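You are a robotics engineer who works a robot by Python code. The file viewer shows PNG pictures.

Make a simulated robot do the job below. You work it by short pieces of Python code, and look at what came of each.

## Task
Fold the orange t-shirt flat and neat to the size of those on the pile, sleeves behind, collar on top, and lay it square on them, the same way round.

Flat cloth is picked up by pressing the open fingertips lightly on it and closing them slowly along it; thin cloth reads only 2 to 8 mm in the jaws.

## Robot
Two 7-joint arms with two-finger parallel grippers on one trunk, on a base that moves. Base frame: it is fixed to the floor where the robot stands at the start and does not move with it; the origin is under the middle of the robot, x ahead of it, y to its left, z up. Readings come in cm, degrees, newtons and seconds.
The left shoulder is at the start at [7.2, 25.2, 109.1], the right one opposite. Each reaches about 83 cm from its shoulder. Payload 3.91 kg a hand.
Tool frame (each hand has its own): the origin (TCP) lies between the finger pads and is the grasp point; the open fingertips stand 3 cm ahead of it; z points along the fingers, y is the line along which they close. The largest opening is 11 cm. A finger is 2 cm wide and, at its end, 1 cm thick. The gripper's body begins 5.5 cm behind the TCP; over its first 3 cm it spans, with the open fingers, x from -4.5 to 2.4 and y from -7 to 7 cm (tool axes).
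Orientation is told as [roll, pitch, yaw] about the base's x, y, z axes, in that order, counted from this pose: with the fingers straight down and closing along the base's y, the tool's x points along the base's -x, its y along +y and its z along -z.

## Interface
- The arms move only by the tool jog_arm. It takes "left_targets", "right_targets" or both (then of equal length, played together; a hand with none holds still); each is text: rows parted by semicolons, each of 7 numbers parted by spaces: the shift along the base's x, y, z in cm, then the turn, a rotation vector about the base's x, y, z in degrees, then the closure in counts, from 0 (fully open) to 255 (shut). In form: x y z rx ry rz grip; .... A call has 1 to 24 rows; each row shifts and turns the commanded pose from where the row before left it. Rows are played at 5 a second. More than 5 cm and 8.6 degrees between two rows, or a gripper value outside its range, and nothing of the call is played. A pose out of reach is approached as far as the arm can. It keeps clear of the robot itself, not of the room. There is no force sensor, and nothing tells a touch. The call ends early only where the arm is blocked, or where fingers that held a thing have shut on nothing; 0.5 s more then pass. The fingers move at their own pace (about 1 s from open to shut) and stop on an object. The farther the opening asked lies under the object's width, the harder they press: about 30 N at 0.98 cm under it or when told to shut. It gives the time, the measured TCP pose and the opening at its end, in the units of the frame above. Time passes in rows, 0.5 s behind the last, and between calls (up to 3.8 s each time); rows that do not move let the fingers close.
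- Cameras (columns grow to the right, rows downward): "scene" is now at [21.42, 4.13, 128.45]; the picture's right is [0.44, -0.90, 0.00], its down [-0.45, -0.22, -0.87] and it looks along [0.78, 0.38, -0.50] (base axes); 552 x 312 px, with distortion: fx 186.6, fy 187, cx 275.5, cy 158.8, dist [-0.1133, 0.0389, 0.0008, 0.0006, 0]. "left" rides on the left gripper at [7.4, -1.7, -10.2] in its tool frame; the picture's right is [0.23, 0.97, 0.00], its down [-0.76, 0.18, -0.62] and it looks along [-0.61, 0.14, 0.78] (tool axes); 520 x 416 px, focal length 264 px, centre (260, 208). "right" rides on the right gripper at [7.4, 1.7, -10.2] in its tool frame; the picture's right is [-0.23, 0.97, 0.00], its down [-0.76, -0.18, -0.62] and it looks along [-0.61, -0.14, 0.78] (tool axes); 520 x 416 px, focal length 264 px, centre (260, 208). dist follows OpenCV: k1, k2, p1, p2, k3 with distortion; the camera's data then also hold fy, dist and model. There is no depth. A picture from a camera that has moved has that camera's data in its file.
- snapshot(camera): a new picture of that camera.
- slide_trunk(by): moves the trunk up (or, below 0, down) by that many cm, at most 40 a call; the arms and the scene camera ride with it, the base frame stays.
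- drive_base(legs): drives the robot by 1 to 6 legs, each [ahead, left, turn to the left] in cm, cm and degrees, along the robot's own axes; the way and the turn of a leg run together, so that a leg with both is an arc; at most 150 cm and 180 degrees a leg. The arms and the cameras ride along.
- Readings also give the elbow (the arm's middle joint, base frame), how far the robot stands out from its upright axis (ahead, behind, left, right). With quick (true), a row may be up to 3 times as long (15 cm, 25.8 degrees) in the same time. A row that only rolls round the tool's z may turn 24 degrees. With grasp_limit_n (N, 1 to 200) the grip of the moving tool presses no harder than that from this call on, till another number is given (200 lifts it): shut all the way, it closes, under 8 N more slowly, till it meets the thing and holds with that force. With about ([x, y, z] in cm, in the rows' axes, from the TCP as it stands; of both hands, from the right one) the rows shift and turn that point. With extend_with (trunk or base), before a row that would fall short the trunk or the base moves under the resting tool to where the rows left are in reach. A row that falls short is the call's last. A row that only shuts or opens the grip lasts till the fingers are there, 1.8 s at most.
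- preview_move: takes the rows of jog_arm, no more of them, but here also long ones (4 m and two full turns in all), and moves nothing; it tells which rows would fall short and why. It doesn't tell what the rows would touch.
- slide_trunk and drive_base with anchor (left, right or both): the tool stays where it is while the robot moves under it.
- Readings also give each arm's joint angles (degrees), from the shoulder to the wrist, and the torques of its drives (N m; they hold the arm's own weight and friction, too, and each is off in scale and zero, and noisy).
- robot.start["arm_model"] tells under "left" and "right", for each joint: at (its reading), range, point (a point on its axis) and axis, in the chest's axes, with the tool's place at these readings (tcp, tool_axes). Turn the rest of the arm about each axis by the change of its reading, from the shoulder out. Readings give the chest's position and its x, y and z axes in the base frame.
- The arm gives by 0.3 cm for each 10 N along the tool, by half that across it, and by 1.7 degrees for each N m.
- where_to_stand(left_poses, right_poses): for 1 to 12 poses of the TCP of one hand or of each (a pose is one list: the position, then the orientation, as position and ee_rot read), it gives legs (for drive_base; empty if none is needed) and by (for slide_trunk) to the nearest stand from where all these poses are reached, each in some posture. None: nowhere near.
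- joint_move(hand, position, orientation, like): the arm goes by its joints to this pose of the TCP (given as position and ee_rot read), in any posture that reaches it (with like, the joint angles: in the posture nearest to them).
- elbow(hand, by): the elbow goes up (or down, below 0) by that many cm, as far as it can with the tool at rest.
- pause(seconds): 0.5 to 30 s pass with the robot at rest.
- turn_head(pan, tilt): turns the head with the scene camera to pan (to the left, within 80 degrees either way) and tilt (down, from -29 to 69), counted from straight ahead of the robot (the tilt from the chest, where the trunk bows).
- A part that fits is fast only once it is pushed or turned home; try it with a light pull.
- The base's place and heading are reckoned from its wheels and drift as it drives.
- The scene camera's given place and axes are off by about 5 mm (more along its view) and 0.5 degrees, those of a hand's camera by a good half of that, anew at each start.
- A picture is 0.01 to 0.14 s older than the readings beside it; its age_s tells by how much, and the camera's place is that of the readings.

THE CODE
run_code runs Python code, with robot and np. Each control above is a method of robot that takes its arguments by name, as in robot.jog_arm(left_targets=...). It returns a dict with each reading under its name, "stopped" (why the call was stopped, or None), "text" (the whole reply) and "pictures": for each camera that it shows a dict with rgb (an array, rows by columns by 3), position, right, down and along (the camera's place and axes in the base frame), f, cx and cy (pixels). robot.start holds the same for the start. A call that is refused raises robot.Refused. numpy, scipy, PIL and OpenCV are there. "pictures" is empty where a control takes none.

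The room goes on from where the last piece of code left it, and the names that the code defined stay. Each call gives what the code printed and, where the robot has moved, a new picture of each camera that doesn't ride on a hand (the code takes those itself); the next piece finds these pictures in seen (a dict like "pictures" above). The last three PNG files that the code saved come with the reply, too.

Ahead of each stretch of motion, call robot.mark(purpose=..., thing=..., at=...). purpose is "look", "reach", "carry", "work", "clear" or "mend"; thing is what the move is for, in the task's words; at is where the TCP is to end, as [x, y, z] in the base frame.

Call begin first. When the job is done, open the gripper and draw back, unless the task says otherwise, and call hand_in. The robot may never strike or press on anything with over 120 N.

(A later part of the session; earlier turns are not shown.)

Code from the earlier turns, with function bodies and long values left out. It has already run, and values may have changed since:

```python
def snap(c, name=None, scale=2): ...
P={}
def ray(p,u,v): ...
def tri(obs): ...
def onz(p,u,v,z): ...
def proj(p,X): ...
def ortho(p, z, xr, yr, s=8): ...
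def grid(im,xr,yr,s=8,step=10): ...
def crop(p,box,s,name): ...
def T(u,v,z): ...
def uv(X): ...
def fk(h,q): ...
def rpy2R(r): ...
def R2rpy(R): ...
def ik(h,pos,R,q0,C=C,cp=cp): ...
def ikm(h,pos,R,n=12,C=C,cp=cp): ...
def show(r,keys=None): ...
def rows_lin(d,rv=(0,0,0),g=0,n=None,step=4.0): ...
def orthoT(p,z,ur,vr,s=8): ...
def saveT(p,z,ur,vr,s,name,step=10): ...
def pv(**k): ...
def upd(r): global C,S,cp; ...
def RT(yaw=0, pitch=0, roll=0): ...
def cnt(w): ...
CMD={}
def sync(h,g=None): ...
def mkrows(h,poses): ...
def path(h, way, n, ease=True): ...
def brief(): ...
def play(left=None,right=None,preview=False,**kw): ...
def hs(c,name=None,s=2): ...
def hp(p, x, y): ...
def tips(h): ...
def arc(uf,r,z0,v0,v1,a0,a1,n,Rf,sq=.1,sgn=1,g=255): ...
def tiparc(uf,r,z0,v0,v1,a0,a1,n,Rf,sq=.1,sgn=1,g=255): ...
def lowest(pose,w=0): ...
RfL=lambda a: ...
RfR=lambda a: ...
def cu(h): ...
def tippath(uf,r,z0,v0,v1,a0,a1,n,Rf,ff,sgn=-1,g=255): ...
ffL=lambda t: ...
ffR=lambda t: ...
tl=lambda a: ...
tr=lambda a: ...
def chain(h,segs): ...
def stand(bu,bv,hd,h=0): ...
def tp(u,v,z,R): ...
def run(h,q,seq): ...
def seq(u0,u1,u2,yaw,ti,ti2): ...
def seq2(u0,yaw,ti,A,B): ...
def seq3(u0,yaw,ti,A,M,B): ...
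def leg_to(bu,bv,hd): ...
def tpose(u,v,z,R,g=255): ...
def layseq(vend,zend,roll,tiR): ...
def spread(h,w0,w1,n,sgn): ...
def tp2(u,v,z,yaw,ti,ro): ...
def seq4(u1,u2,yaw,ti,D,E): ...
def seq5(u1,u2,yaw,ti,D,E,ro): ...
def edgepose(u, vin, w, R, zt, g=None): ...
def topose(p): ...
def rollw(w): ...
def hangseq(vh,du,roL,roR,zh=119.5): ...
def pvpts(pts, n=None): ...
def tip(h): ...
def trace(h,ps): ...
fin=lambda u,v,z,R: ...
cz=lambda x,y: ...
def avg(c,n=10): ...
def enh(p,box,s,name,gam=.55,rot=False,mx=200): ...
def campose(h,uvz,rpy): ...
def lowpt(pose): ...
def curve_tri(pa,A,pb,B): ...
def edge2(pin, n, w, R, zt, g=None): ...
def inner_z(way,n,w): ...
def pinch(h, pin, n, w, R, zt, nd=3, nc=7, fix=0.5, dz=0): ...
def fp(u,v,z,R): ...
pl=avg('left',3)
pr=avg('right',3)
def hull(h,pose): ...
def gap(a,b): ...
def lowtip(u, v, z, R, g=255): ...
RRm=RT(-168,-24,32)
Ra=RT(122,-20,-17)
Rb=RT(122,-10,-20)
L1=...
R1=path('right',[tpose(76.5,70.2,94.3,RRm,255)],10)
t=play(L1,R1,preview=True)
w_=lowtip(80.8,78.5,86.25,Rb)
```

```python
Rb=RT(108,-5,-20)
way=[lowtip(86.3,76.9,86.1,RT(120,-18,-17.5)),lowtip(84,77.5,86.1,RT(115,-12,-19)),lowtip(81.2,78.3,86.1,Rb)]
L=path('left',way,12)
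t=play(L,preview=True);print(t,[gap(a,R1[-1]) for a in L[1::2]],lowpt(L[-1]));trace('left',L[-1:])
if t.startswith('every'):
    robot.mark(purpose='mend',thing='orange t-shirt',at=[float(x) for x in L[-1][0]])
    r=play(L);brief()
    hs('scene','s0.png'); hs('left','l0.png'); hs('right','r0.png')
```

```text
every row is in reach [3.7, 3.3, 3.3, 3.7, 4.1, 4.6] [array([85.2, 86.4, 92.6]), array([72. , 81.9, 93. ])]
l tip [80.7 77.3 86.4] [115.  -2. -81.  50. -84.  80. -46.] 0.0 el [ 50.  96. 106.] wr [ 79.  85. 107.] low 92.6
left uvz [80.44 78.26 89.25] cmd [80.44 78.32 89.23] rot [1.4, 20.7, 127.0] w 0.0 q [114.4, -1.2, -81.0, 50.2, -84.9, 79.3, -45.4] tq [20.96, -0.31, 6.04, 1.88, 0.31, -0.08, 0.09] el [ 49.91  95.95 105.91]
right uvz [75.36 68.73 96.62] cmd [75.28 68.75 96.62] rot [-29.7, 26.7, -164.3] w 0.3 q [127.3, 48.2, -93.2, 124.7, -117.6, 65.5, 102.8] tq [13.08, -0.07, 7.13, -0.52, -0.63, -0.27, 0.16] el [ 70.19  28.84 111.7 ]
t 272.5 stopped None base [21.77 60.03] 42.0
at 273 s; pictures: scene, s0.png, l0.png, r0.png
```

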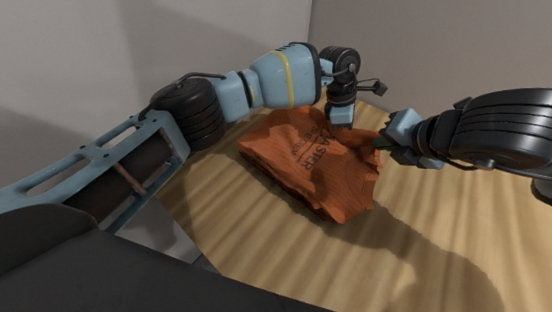

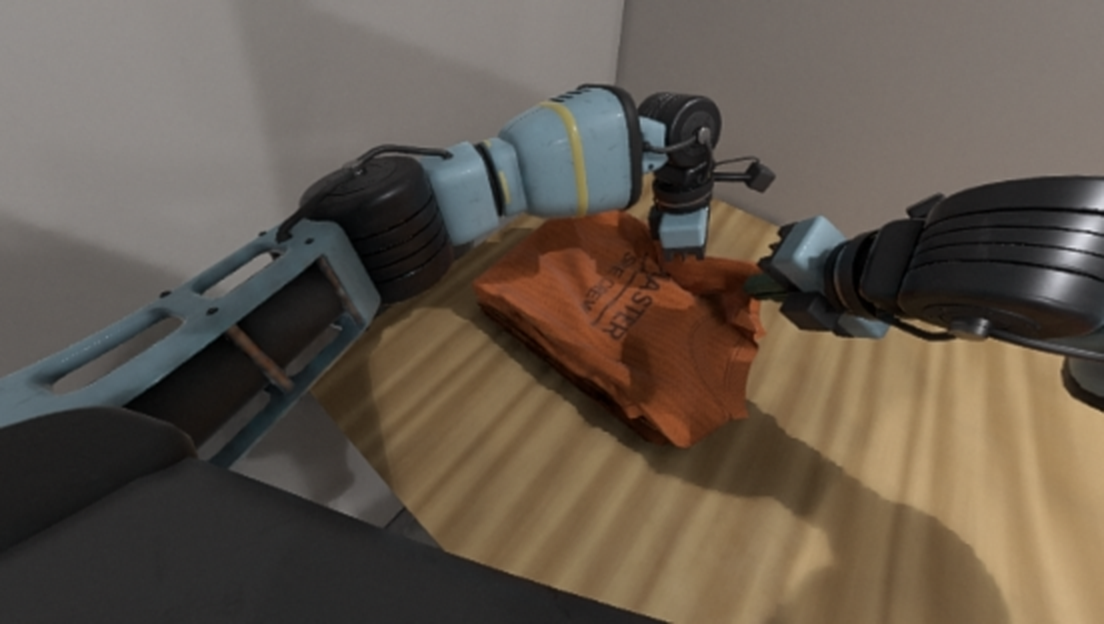

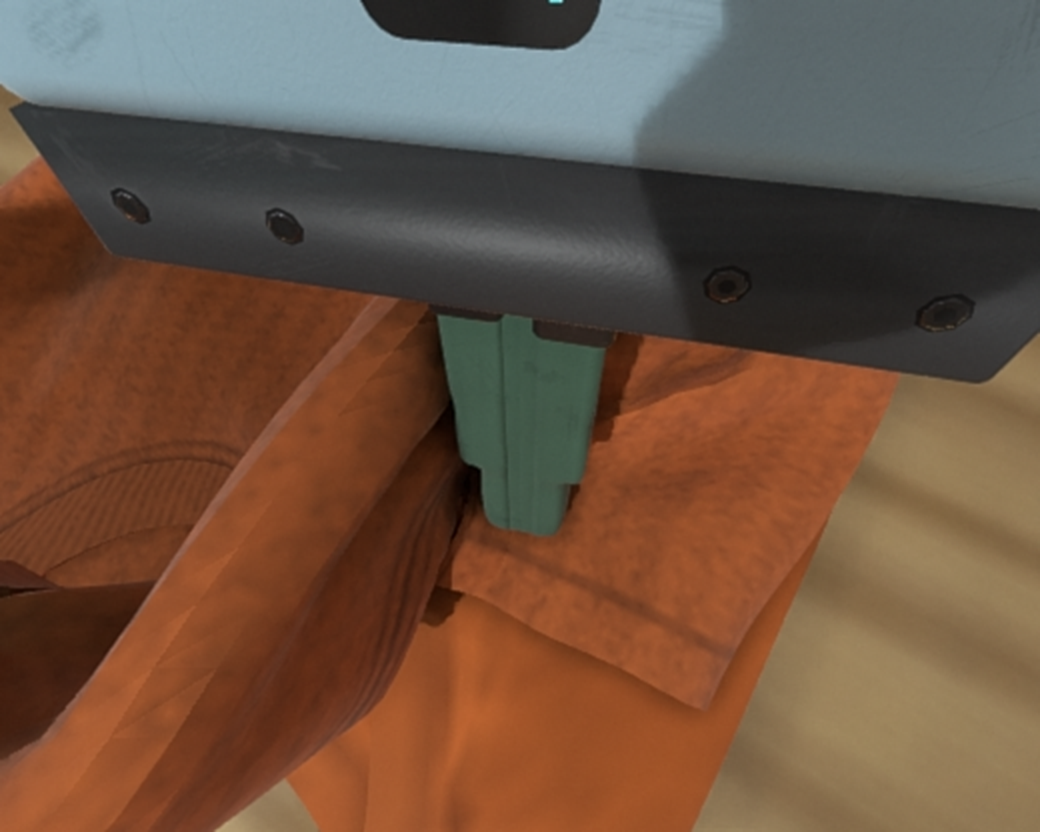

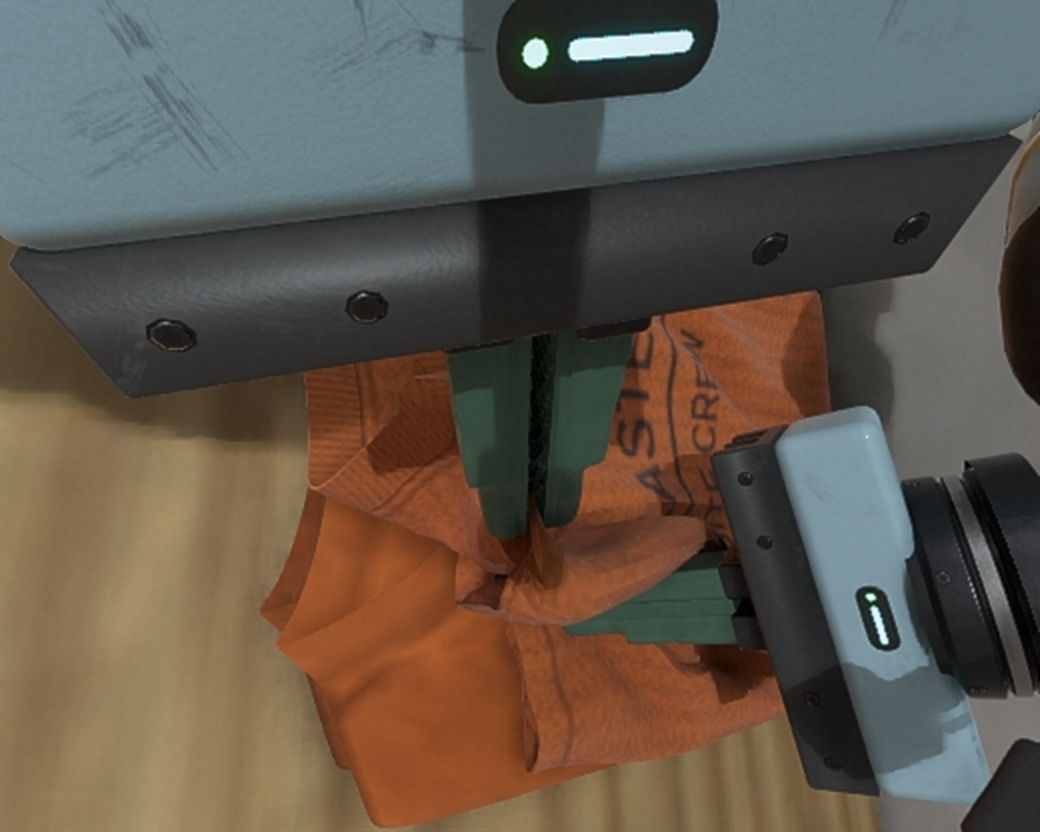

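```python
pl=P['left'];pr=P['right']
for k,o in {'fold/hem':[(pl,*hp(pl,709,709)),(pr,*hp(pr,531,771))]}.items():
    x,e=tri(o);print(k,uv(x),e)
saveT(pl,86.5,(72,96),(66,92),36,'t.png',2)
saveT(pr,86.5,(72,96),(62,96),28,'t2.png',2)
```

```text
fold/hem [87.02 75.18 86.9 ] [0.28, 0.28]
at 273 s; pictures: t.png, t2.png
```

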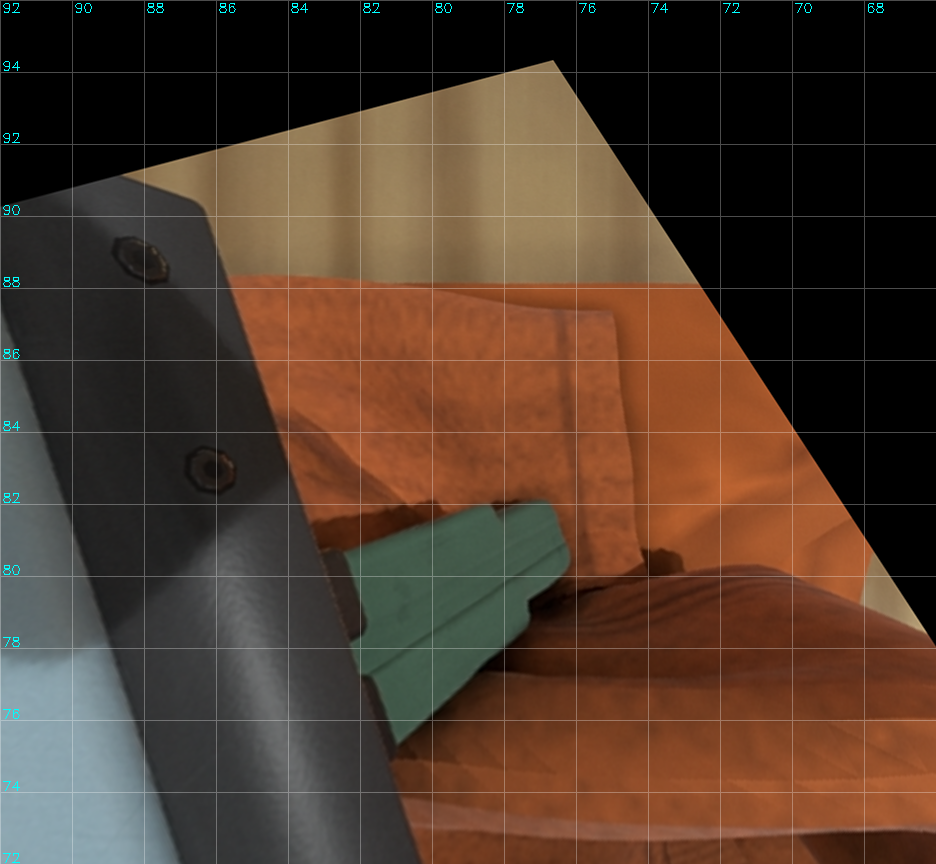

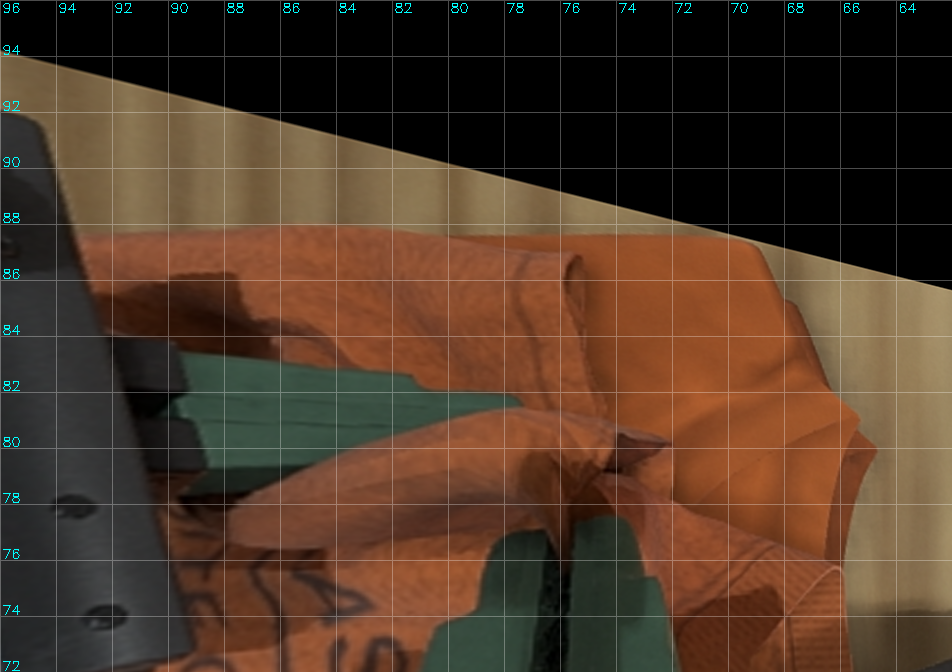

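```python
Rc=RT(108,-13,-12)
L=chain('left',[([lowtip(81.4,78.1,87.8,Rb),lowtip(84,78.4,89.2,RT(108,-9,-17)),lowtip(86.6,79,88.6,Rc)],6,True)])
t=play(L,preview=True);print(t,[gap(a,R1[-1]) for a in L],lowpt(L[-1]));trace('left',L[-1:])
if t.startswith('every'):
    robot.mark(purpose='mend',thing='orange t-shirt',at=[float(x) for x in L[-1][0]])
    r=play(L);brief()
    hs('scene','s0.png'); hs('left','l0.png'); hs('right','r0.png')
```

```text
left hand would fall short: row 5, 6 (row 5: the arm would meet the robot's body; short by 0.5 cm and 1.0 degrees; no clear posture reaches the last pose from here; it does with the base 10.0 cm ahead and 0.0 to the left; it does with the tool turned by [17.0, -23.0, 8.0] degrees about the base axes; with extend_with the robot looks for a place from which the rows are in reach) [4.8, 5.0, 4.9, 5.0, 5.0, 5.1] [array([77.8, 81.9, 94.8]), array([79.9, 75.6, 96.7])]
l tip [87.6 78.5 88.9] [121. -21. -81.  11. -88.  77. -64.] 0.2 el [ 52.  84. 109.] wr [ 82.  83. 110.] low 94.8
at 273 s; pictures: scene
```

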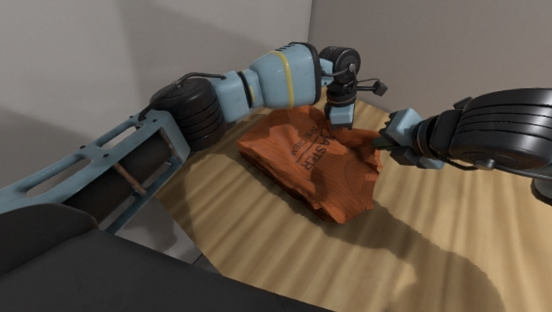

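```python
Rc=RT(115,-21,-15)
L=chain('left',[([lowtip(81.4,78.1,87.8,Rb),lowtip(84,78.4,89.2,RT(112,-14,-18)),lowtip(86.3,79,88.8,Rc)],6,True)])
t=play(L,preview=True);print(t,[gap(a,R1[-1]) for a in L],lowpt(L[-1]));trace('left',L[-1:])
if t.startswith('every'):
    robot.mark(purpose='mend',thing='orange t-shirt',at=[float(x) for x in L[-1][0]])
    r=play(L);brief()
    hs('scene','s0.png'); hs('left','l0.png'); hs('right','r0.png')
```

```text
every row is in reach [4.8, 4.9, 4.6, 4.5, 4.4, 4.5] [array([76.6, 81. , 93.8]), array([79.3, 75.3, 96.4])]
l tip [87.3 78.7 89.3] [118.  -4. -83.  46. -93.  68. -37.] 0.0 el [ 50.  95. 108.] wr [ 79.  84. 109.] low 93.8
left uvz [86.23 79.4  91.95] cmd [86.24 79.41 91.99] rot [-12.7, 22.6, 132.9] w 0.0 q [117.6, -3.7, -82.8, 46.1, -92.9, 67.9, -37.6] tq [22.37, -0.64, 6.17, 1.0, -0.03, -0.67, 0.1] el [ 50.42  94.52 107.71]
right uvz [75.35 68.74 96.63] cmd [75.28 68.75 96.62] rot [-29.7, 26.7, -164.3] w 0.3 q [127.3, 48.2, -93.2, 124.7, -117.6, 65.5, 102.8] tq [13.0, 0.22, 7.47, -0.93, -0.66, -0.36, 0.13] el [ 70.19  28.84 111.7 ]
t 274.1 stopped None base [21.77 60.03] 42.0
at 274 s; pictures: scene, s0.png, l0.png, r0.png
```

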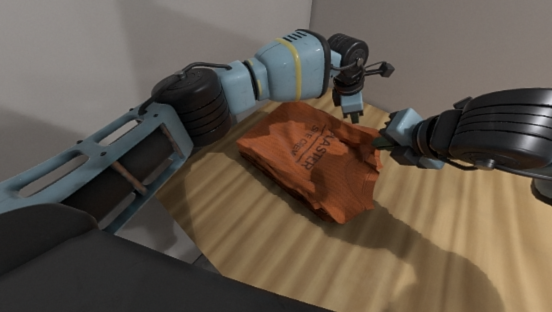

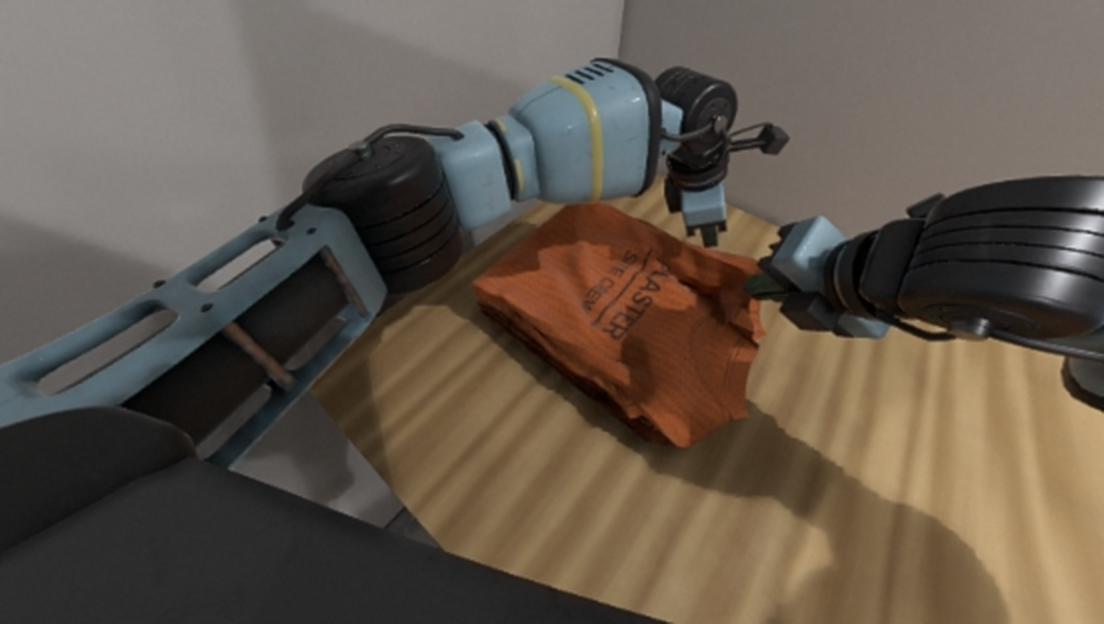

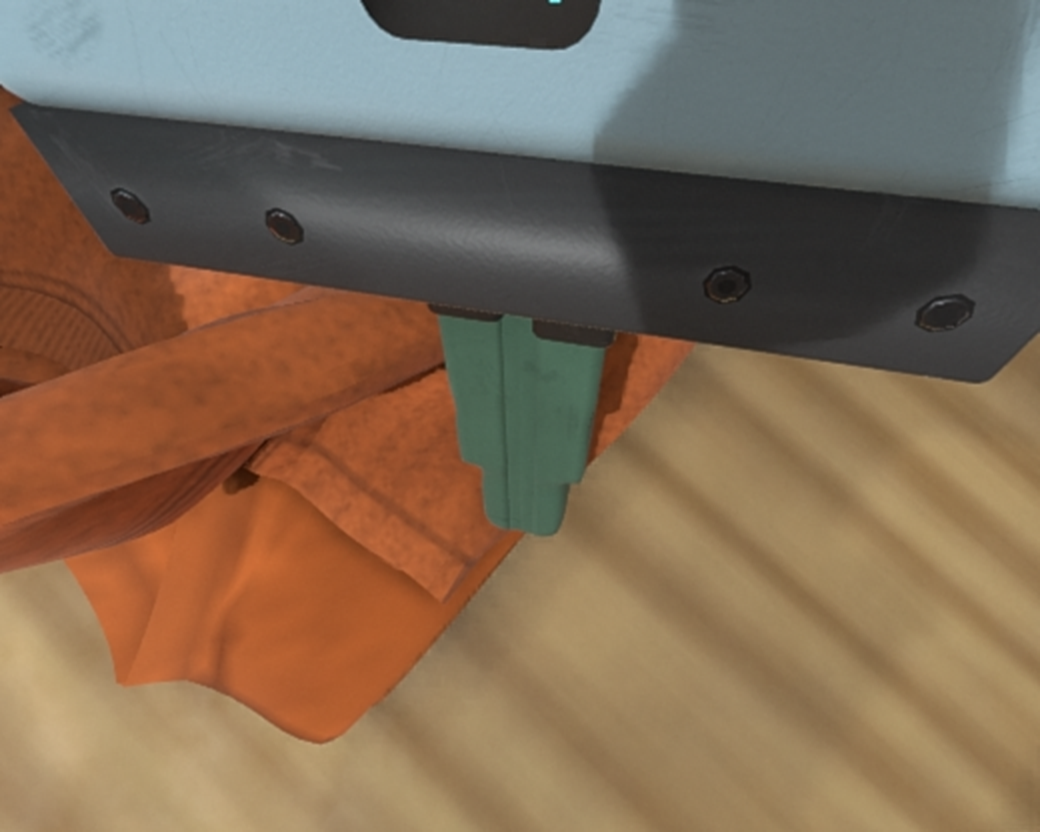

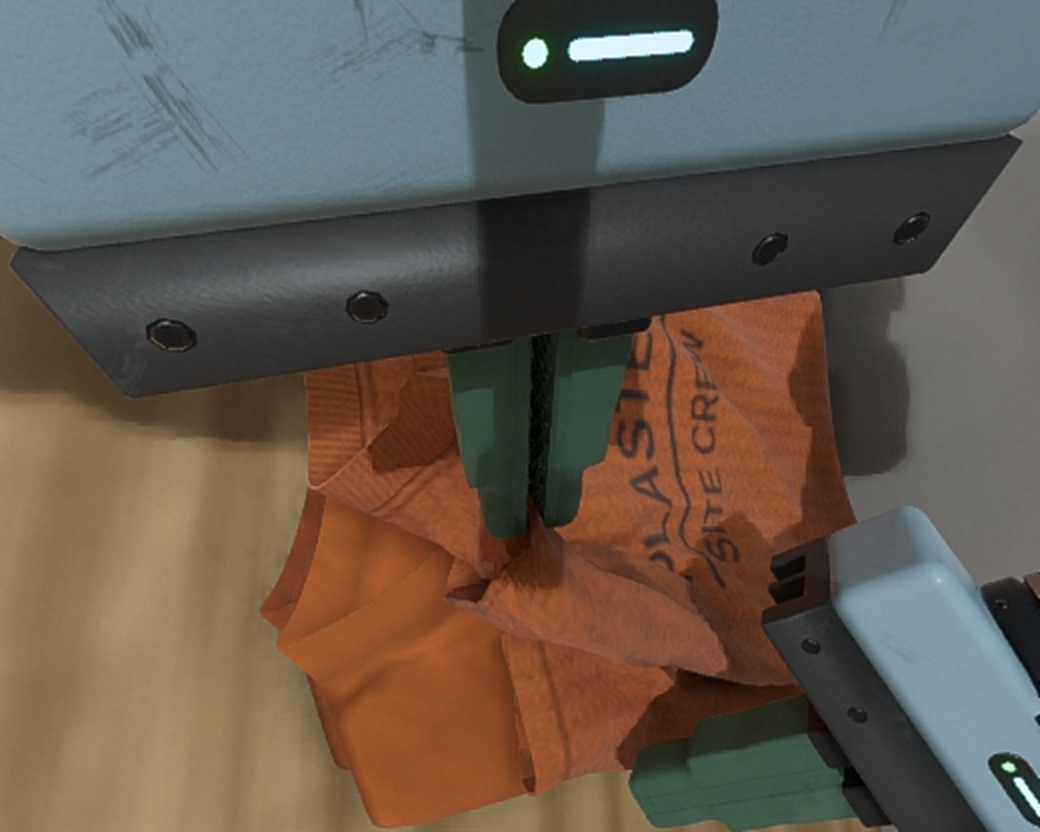

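```python
Rd=RT(100,-20,-3)
L=chain('left',[([lowtip(86.6,78.6,86.1,Rc)],3,True),([lowtip(86.7,78.8,90,Rc),lowtip(87,88,94.5,RT(108,-23,-10)),lowtip(84.6,99.5,95,Rd)],11,True)])
hold=lambda h,n:[(CMD[h]['p'],CMD[h]['R'],CMD[h]['g'])]*n
RRe=RT(-157,0,2)
R_=hold('right',8)+chain('right',[([tpose(81.5,69.4,93.3,RT(-163,-14,20),255),tpose(85.0,68.4,90,RT(-158,-4,8),255),tpose(85.3,68.4,87.1,RRe,255)],12,True)])
L=L+[L[-1]]*(len(R_)-len(L))
t=play(L,R_,preview=True);print(t,[gap(a,b) for a,b in zip(L,R_)],lowpt(L[-1]));trace('left',L[4:15:2]);trace('right',R_[-1:])
```

```text
every row is in reach [4.3, 4.3, 4.5, 4.3, 4.8, 6.6, 8.9, 11.1, 12.8, 14.1, 14.5, 15.1, 15.8, 16.7, 16.7, 16.5, 16.4, 16.5, 16.7, 16.9] [array([ 75.4, 102.3, 100.5]), array([ 76.5,  95.6, 101.3])]
l tip [87.7 78.5 90.1] [119.  -5. -82.  44. -92.  69. -38.] 0.0 el [ 51.  94. 108.] wr [ 80.  84. 110.] low 94.6
l tip [87.8 82.6 92.5] [121.  -2. -82.  44. -92.  71. -44.] 0.0 el [ 50.  96. 110.] wr [ 80.  87. 112.] low 96.9
l tip [87.9 87.6 95. ] [123.   2. -82.  44. -92.  73. -52.] 0.0 el [ 49.  98. 111.] wr [ 79.  91. 115.] low 99.2
l tip [86.8 93.  95.2] [124.   6. -83.  44. -92.  76. -61.] 0.0 el [ 48. 100. 111.] wr [ 79.  95. 116.] low 99.8
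l tip [85.8 97.2 95.3] [125.   9. -83.  43. -92.  77. -68.] 0.0 el [ 48. 101. 112.] wr [ 78.  99. 116.] low 100.4
l tip [85.5 98.8 95.4] [125.  10. -84.  43. -93.  78. -70.] 0.0 el [ 47. 102. 112.] wr [ 78. 100. 116.] low 100.5
r tip [85.3 68.4 87.1] [121.  29. -90.  76. -89.  88.  47.] 0.0 el [ 72.  40. 109.] wr [ 85.  68. 109.] low 95.3
at 274 s; pictures: scene
```

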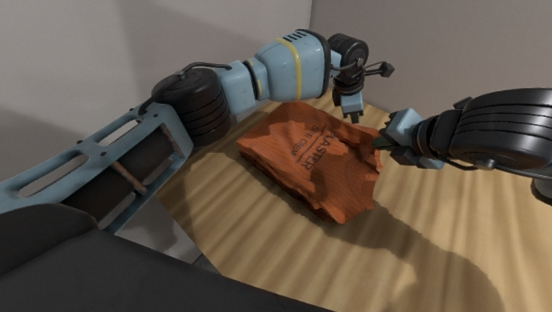

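```python
robot.mark(purpose='mend',thing='orange t-shirt',at=[float(x) for x in R_[-1][0]])
r=play(L,R_);brief()
hs('scene','s0.png'); hs('left','l0.png'); hs('right','r0.png')
```

```text
left uvz [84.46 98.91 98.14] cmd [84.45 98.97 98.17] rot [-19.3, 6.5, 117.4] w 0.0 q [125.1, 9.8, -83.3, 43.1, -92.9, 78.0, -69.9] tq [23.47, 0.24, 5.84, 0.29, -0.04, -0.54, 0.09] el [ 47.38 101.79 111.61]
right uvz [85.3  68.28 90.13] cmd [85.3 68.3 90.1] rot [-2.1, 0.7, -139.3] w 0.3 q [126.0, 29.2, -98.3, 75.8, -83.2, 83.7, 47.2] tq [17.59, 1.11, 6.43, -1.05, -0.27, -0.14, 0.11] el [ 72.1   39.73 111.11]
t 278.6 stopped None base [21.77 60.03] 42.0
at 279 s; pictures: scene, s0.png, l0.png, r0.png
```

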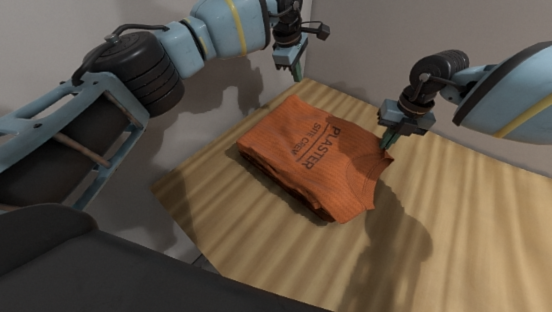

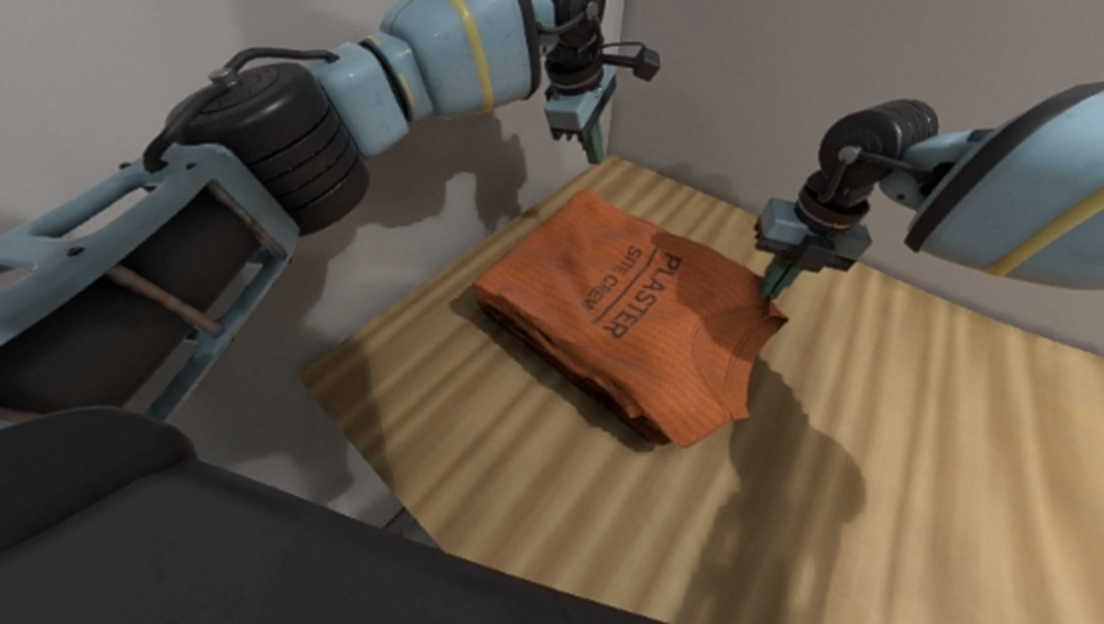

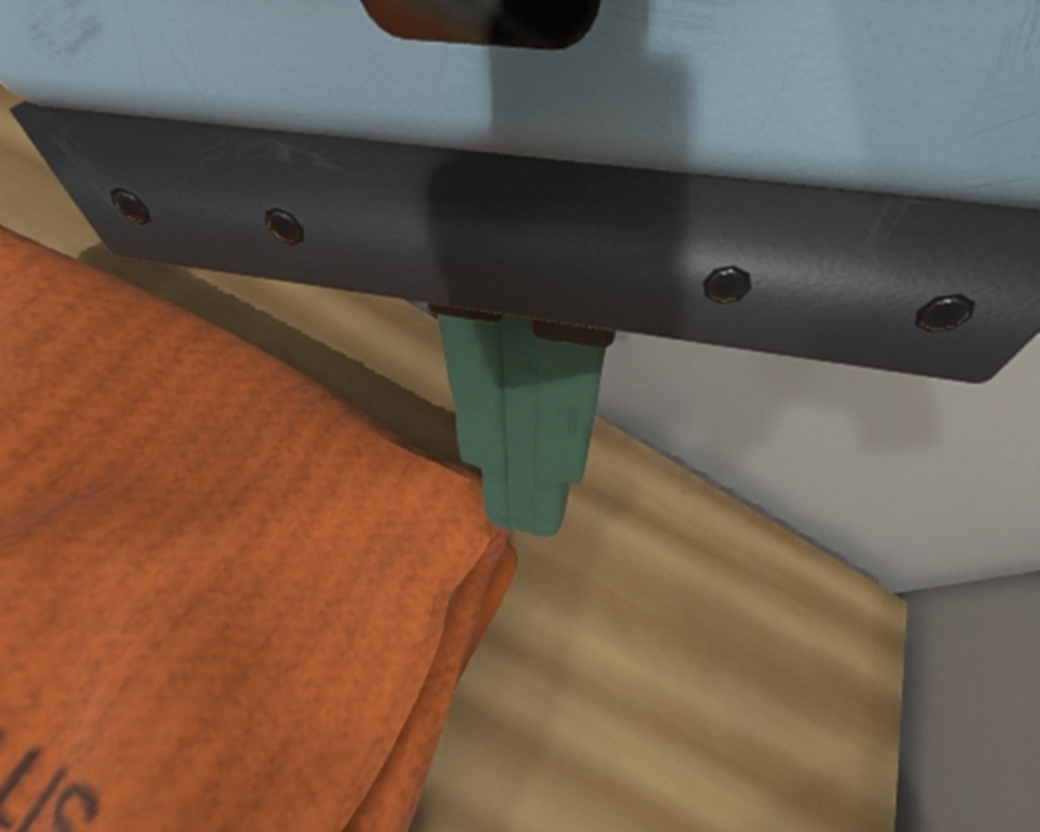

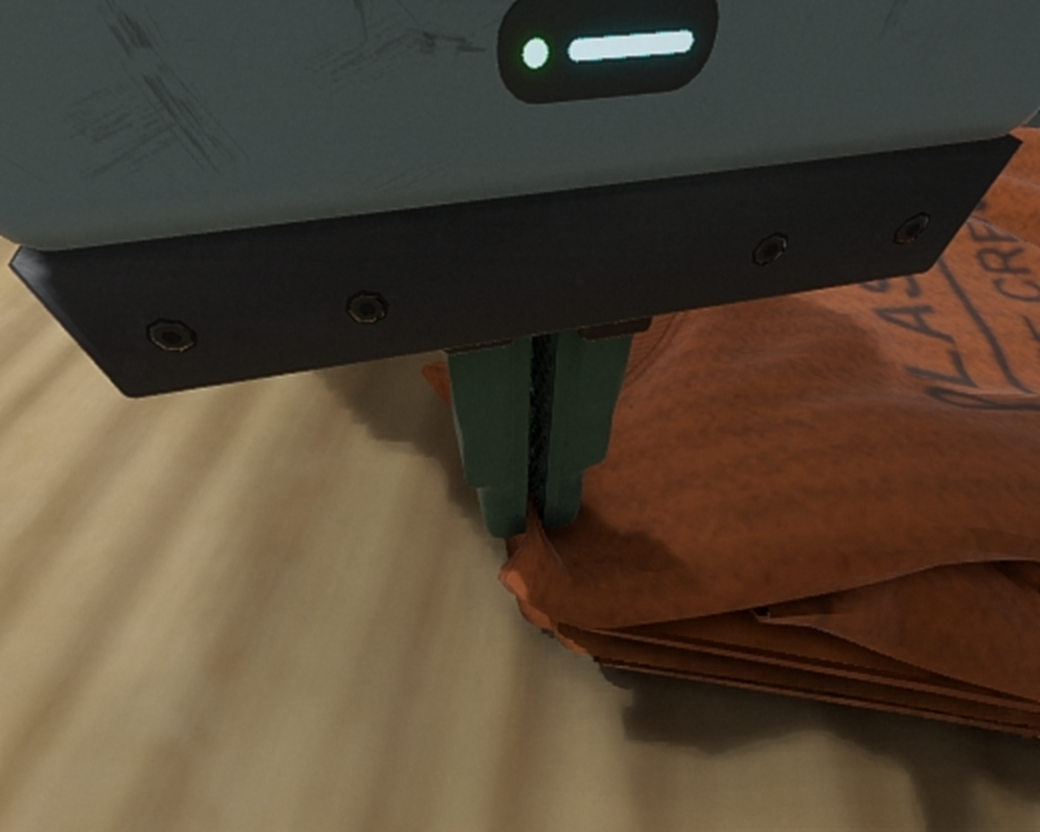

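```python
p=avg('scene',6);pl=avg('left',3);pr=avg('right',3)
enh(p,(225,85,405,235),7,'c2.png',.7)
enh(pr,(230,150,520,400),4,'c.png',.6,True)
saveT(pl,88,(68,96),(82,110),32,'t.png',2)
```

```text
at 279 s; pictures: c2.png, c.png, t.png
```

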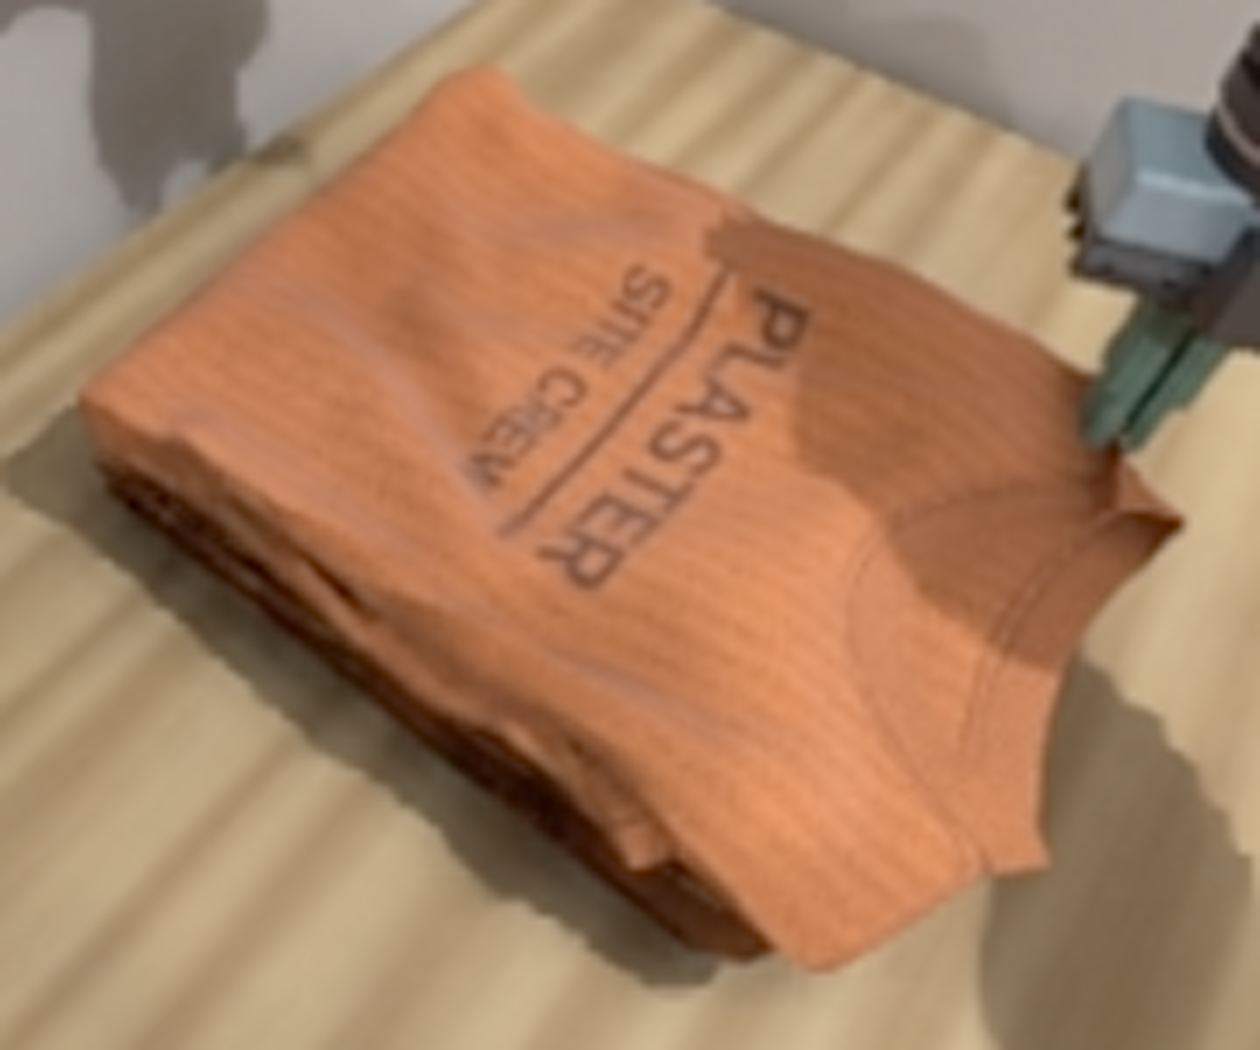

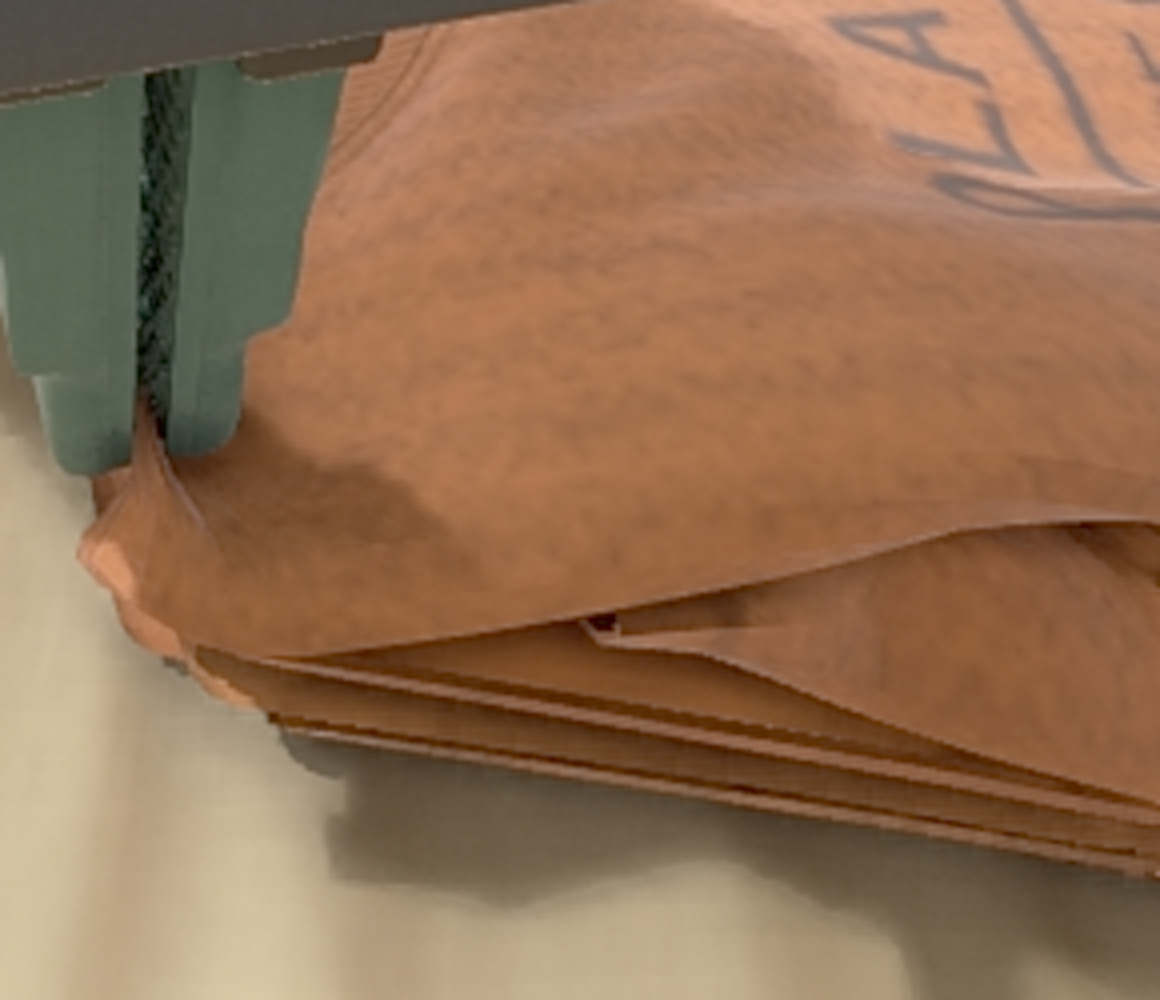

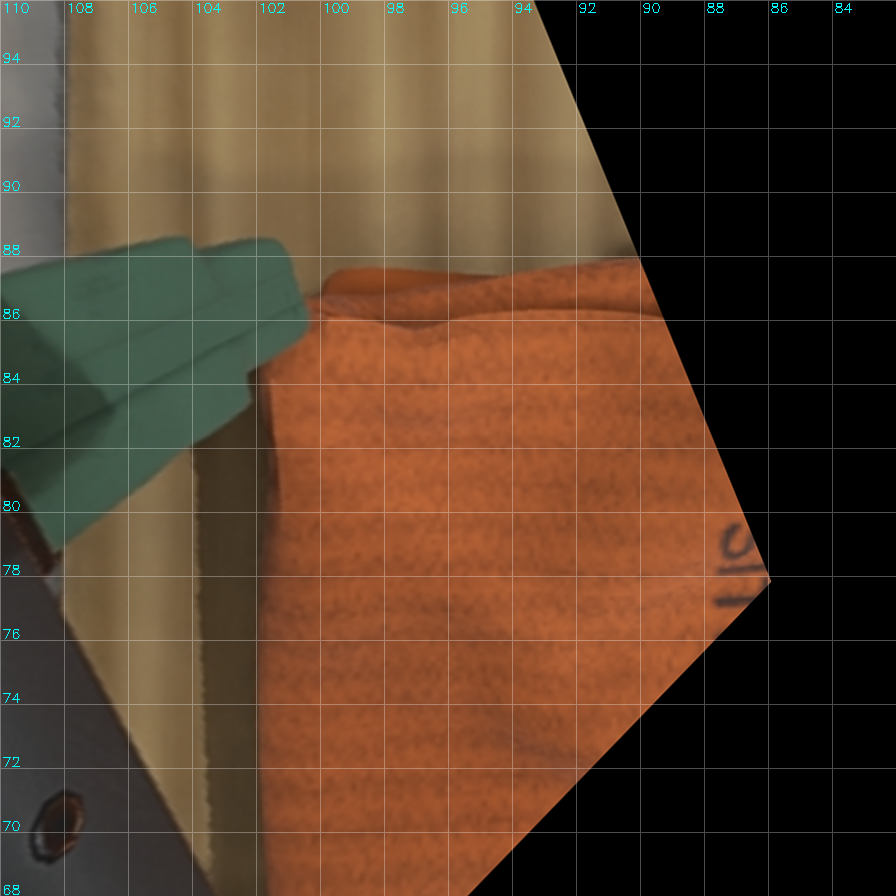

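```python
cz2=lambda x,y:(225+x/7-.5,85+y/7-.5)
rz=lambda x,y:hp(pr,(230+x/4)*2,(150+y/4)*2)
for k,o in {'P top-left':[(p,*cz2(808,305)),(pr,*rz(930,185))],'L':[(p,*cz2(765,385)),(pr,*rz(890,145))],'far neck':[(p,*cz2(1183,524)),(pr,*hp(pr,420,366))],
  'fold corner':[(p,*cz2(487,68)),(pl,*hp(pl,512,535))],'S':[(p,*cz2(640,268)),(pl,*hp(pl,97,812))],'edge hump':[(p,*cz2(890,262)),(pr,*rz(1000,525))]}.items():
    x,e=tri(o);print(k,uv(x),e)
for nm,xy,z in [('near neck',(1048,868),85.8),('near sh',(822,970),85.9),('near hem',(632,868),86.5),('near fold',(80,402),88),('pile sh',(735,960),82)]:
    print(nm,uv(onz(p,*cz2(*xy),z)))
```

```text
P top-left [80.87 79.98 89.37] [0.44, 0.44]
L [78.21 80.41 87.48] [0.26, 0.26]
far neck [81.57 64.36 87.82] [0.06, 0.06]
fold corner [86.59 99.95 89.37] [0.12, 0.12]
S [79.73 87.24 88.48] [0.01, 0.01]
edge hump [86.21 78.9  89.11] [0.08, 0.08]
near neck [66.53 63.02 85.8 ]
near sh [58.91 67.38 85.9 ]
near hem [57.82 73.67 86.5 ]
near fold [ 59.84 100.16  88.  ]
pile sh [59.31 69.61 82.  ]
at 279 s; pictures: none, as the robot has not moved
```

```python
nrm=np.array([-.39,.92,0]);t1=np.array([85.3,68.4,87.1])
R_=chain('right',[([tpose(*(t1-nrm*.3+[0,0,-.15]),RRe,cnt(1.2)),tpose(*(t1-nrm*1.5+[0,0,-.1]),RRe,cnt(3.4))],4,False),([tpose(*(t1-nrm*3.0+[0,0,0]),RRe,cnt(3.4))],3,True)])
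L=chain('left',[([lowtip(84.8,99.6,87.3,Rd)],7,True)])
t=play(L,R_,preview=True);print(t,lowpt(L[-1]));trace('left',L[-1:])
if t.startswith('every'):
    robot.mark(purpose='mend',thing='orange t-shirt',at=[float(x) for x in L[-1][0]])
    r=play(L,R_);brief()
    hs('scene','s0.png'); hs('left','l0.png'); hs('right','r0.png')
```

```text
every row is in reach [array([ 75.6, 102.4,  92.8]), array([76.7, 95.6, 93.6])]
l tip [85.7 98.9 87.7] [118.  10. -85.  44. -95.  71. -70.] 0.0 el [ 47. 102. 108.] wr [ 78. 100. 108.] low 92.8
left uvz [84.66 98.99 90.45] cmd [84.65 99.07 90.47] rot [-19.3, 6.5, 117.3] w 0.0 q [118.4, 10.5, -85.0, 44.5, -95.3, 71.3, -69.5] tq [23.89, -0.24, 5.81, 0.56, 0.02, -0.5, 0.08] el [ 47.34 102.23 107.7 ]
right uvz [86.45 65.48 90.11] cmd [86.47 65.54 90.1 ] rot [-1.8, 0.9, -139.3] w 3.42 q [126.1, 32.8, -98.3, 77.1, -83.7, 83.9, 44.8] tq [17.81, -0.14, 7.08, -1.17, -0.12, 0.07, 0.07] el [ 72.04  37.58 111.1 ]
t 280.6 stopped None base [21.77 60.03] 42.0
at 281 s; pictures: scene, s0.png, l0.png, r0.png
```

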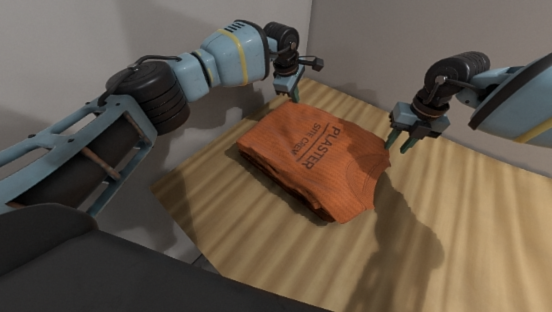

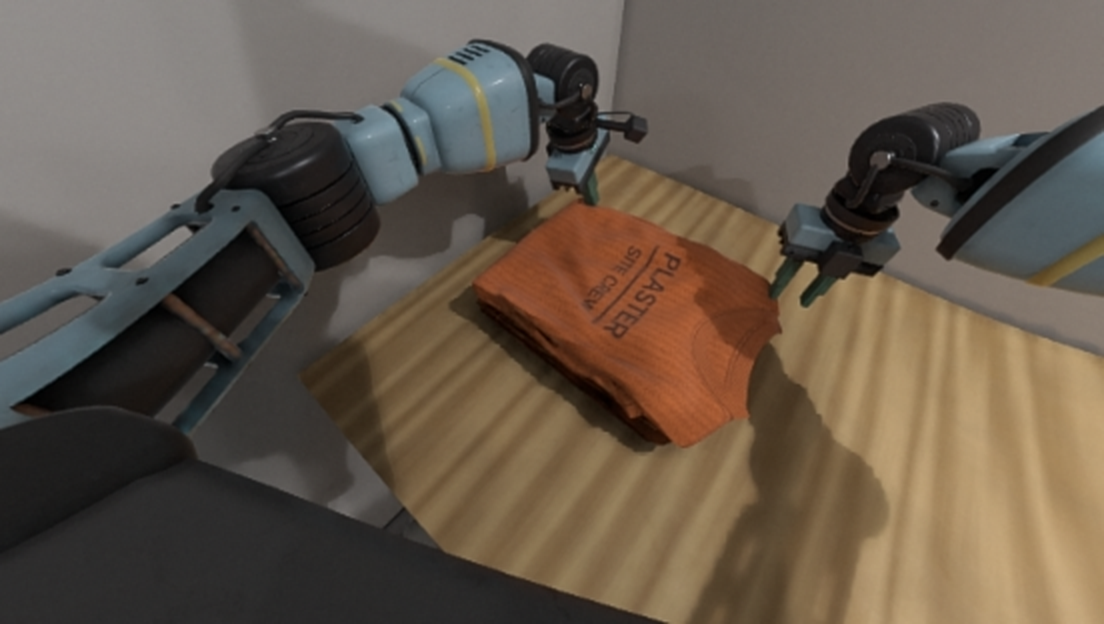

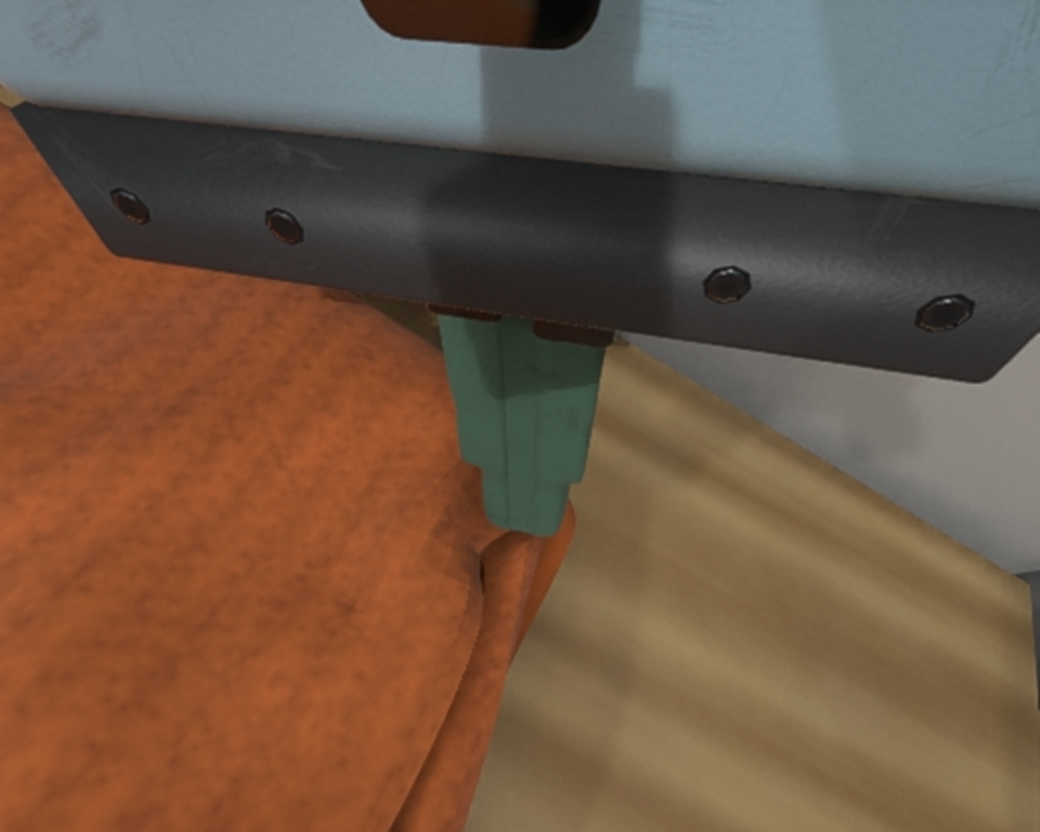

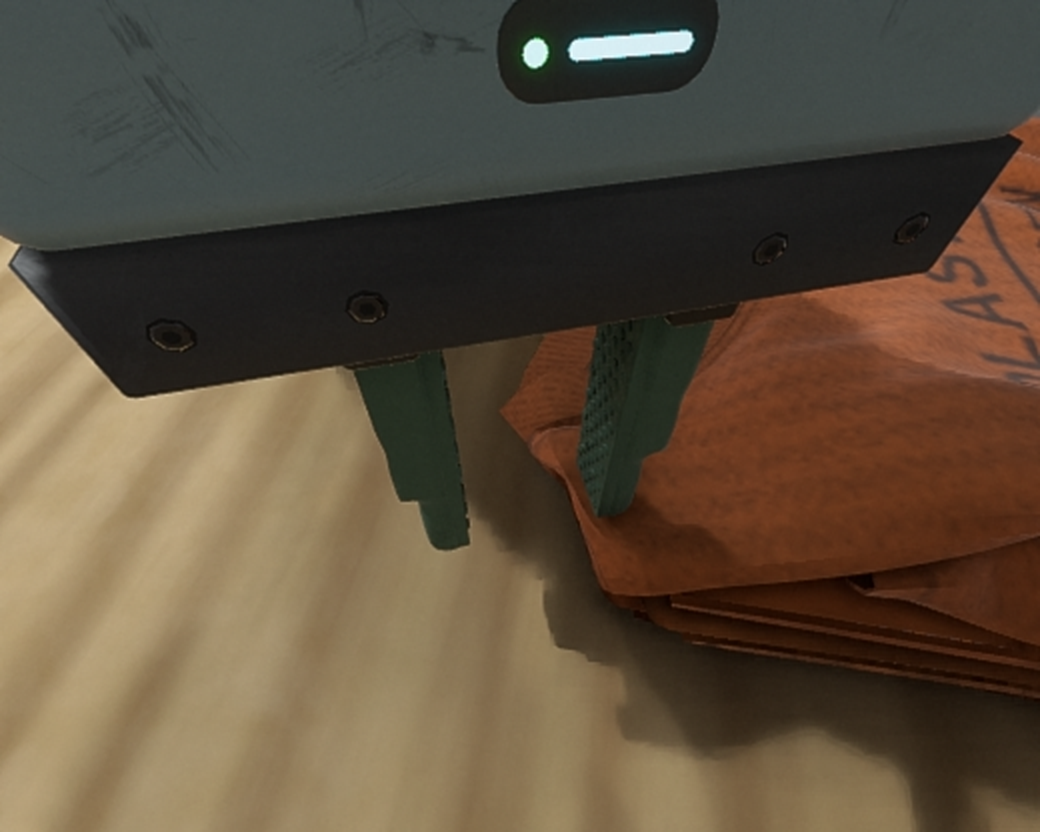

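```python
t2=t1-nrm*3.0
Rf=RT(112,-16,-12)
L=chain('left',[([lowtip(84.8,99.6,86.8,Rd)],2,True),
   ([lowtip(84.8,99.3,91,Rd),lowtip(83.5,90,92.5,RT(106,-18,-8)),lowtip(82.3,81.5,91,Rf)],9,True),
   ([lowtip(82.6,81.3,87.6,Rf)],4,True),
   ([lowtip(82.4,81.3,91,Rf),tpose(74,82,106,RT(95,-10,-14),0)],8,True)])
R_=chain('right',[([tpose(*(t2-nrm*.5+[0,0,-.6]),RRe,cnt(3.4))],2,True),
   ([tpose(*(t2-nrm*.6+[0,0,2.5]),RRe,cnt(3.4)),tpose(88,57,100,RT(-157,-8,22),0)],9,True)])
R_=R_+[R_[-1]]*(len(L)-len(R_))
t=play(L,R_,preview=True);print(t,min(gap(a,b) for a,b in zip(L,R_)));trace('left',L[1::3]);trace('right',R_[-1:]);print(lowpt(L[14]))
```

```text
every row is in reach 14.7
l tip [85.7 98.9 87.2] [118.  10. -85.  44. -95.  71. -70.] 0.0 el [ 47. 102. 107.] wr [ 78. 100. 108.] low 92.3
l tip [85.4 96.3 91.7] [122.  10. -84.  47. -94.  76. -65.] 0.0 el [ 48. 102. 110.] wr [ 78.  98. 112.] low 96.9
l tip [84.2 87.6 92.6] [122.   7. -83.  54. -92.  77. -48.] 0.0 el [ 48. 100. 110.] wr [ 78.  91. 113.] low 97.8
l tip [83.3 81.1 91.4] [121.   3. -83.  57. -92.  76. -36.] 0.0 el [ 49.  98. 109.] wr [ 77.  85. 112.] low 96.9
l tip [83.6 80.9 88.7] [118.   2. -84.  56. -93.  74. -37.] 0.0 el [ 49.  98. 108.] wr [ 78.  85. 109.] low 94.2
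l tip [82.9 80.9 92.2] [121.   3. -82.  58. -91.  77. -37.] 0.0 el [ 49.  98. 109.] wr [ 77.  85. 113.] low 97.6
l tip [77.9 81.5 99.9] [127.  10. -78.  69. -85.  86. -40.] 0.0 el [ 47. 102. 113.] wr [ 73.  86. 121.] low 105.6
l tip [ 74.  82. 106.] [132.  12. -75.  73. -80.  94. -44.] 0.0 el [ 46. 103. 116.] wr [ 70.  87. 127.] low 111.9
r tip [ 88.  57. 100.] [134.  57. -88.  93. -79.  79.  40.] 0.0 el [ 68.  24. 113.] wr [ 85.  49. 120.] low 104.6
[array([73.4, 83.6, 93.4]), array([75.9, 77.5, 95.5])]
at 281 s; pictures: scene
```

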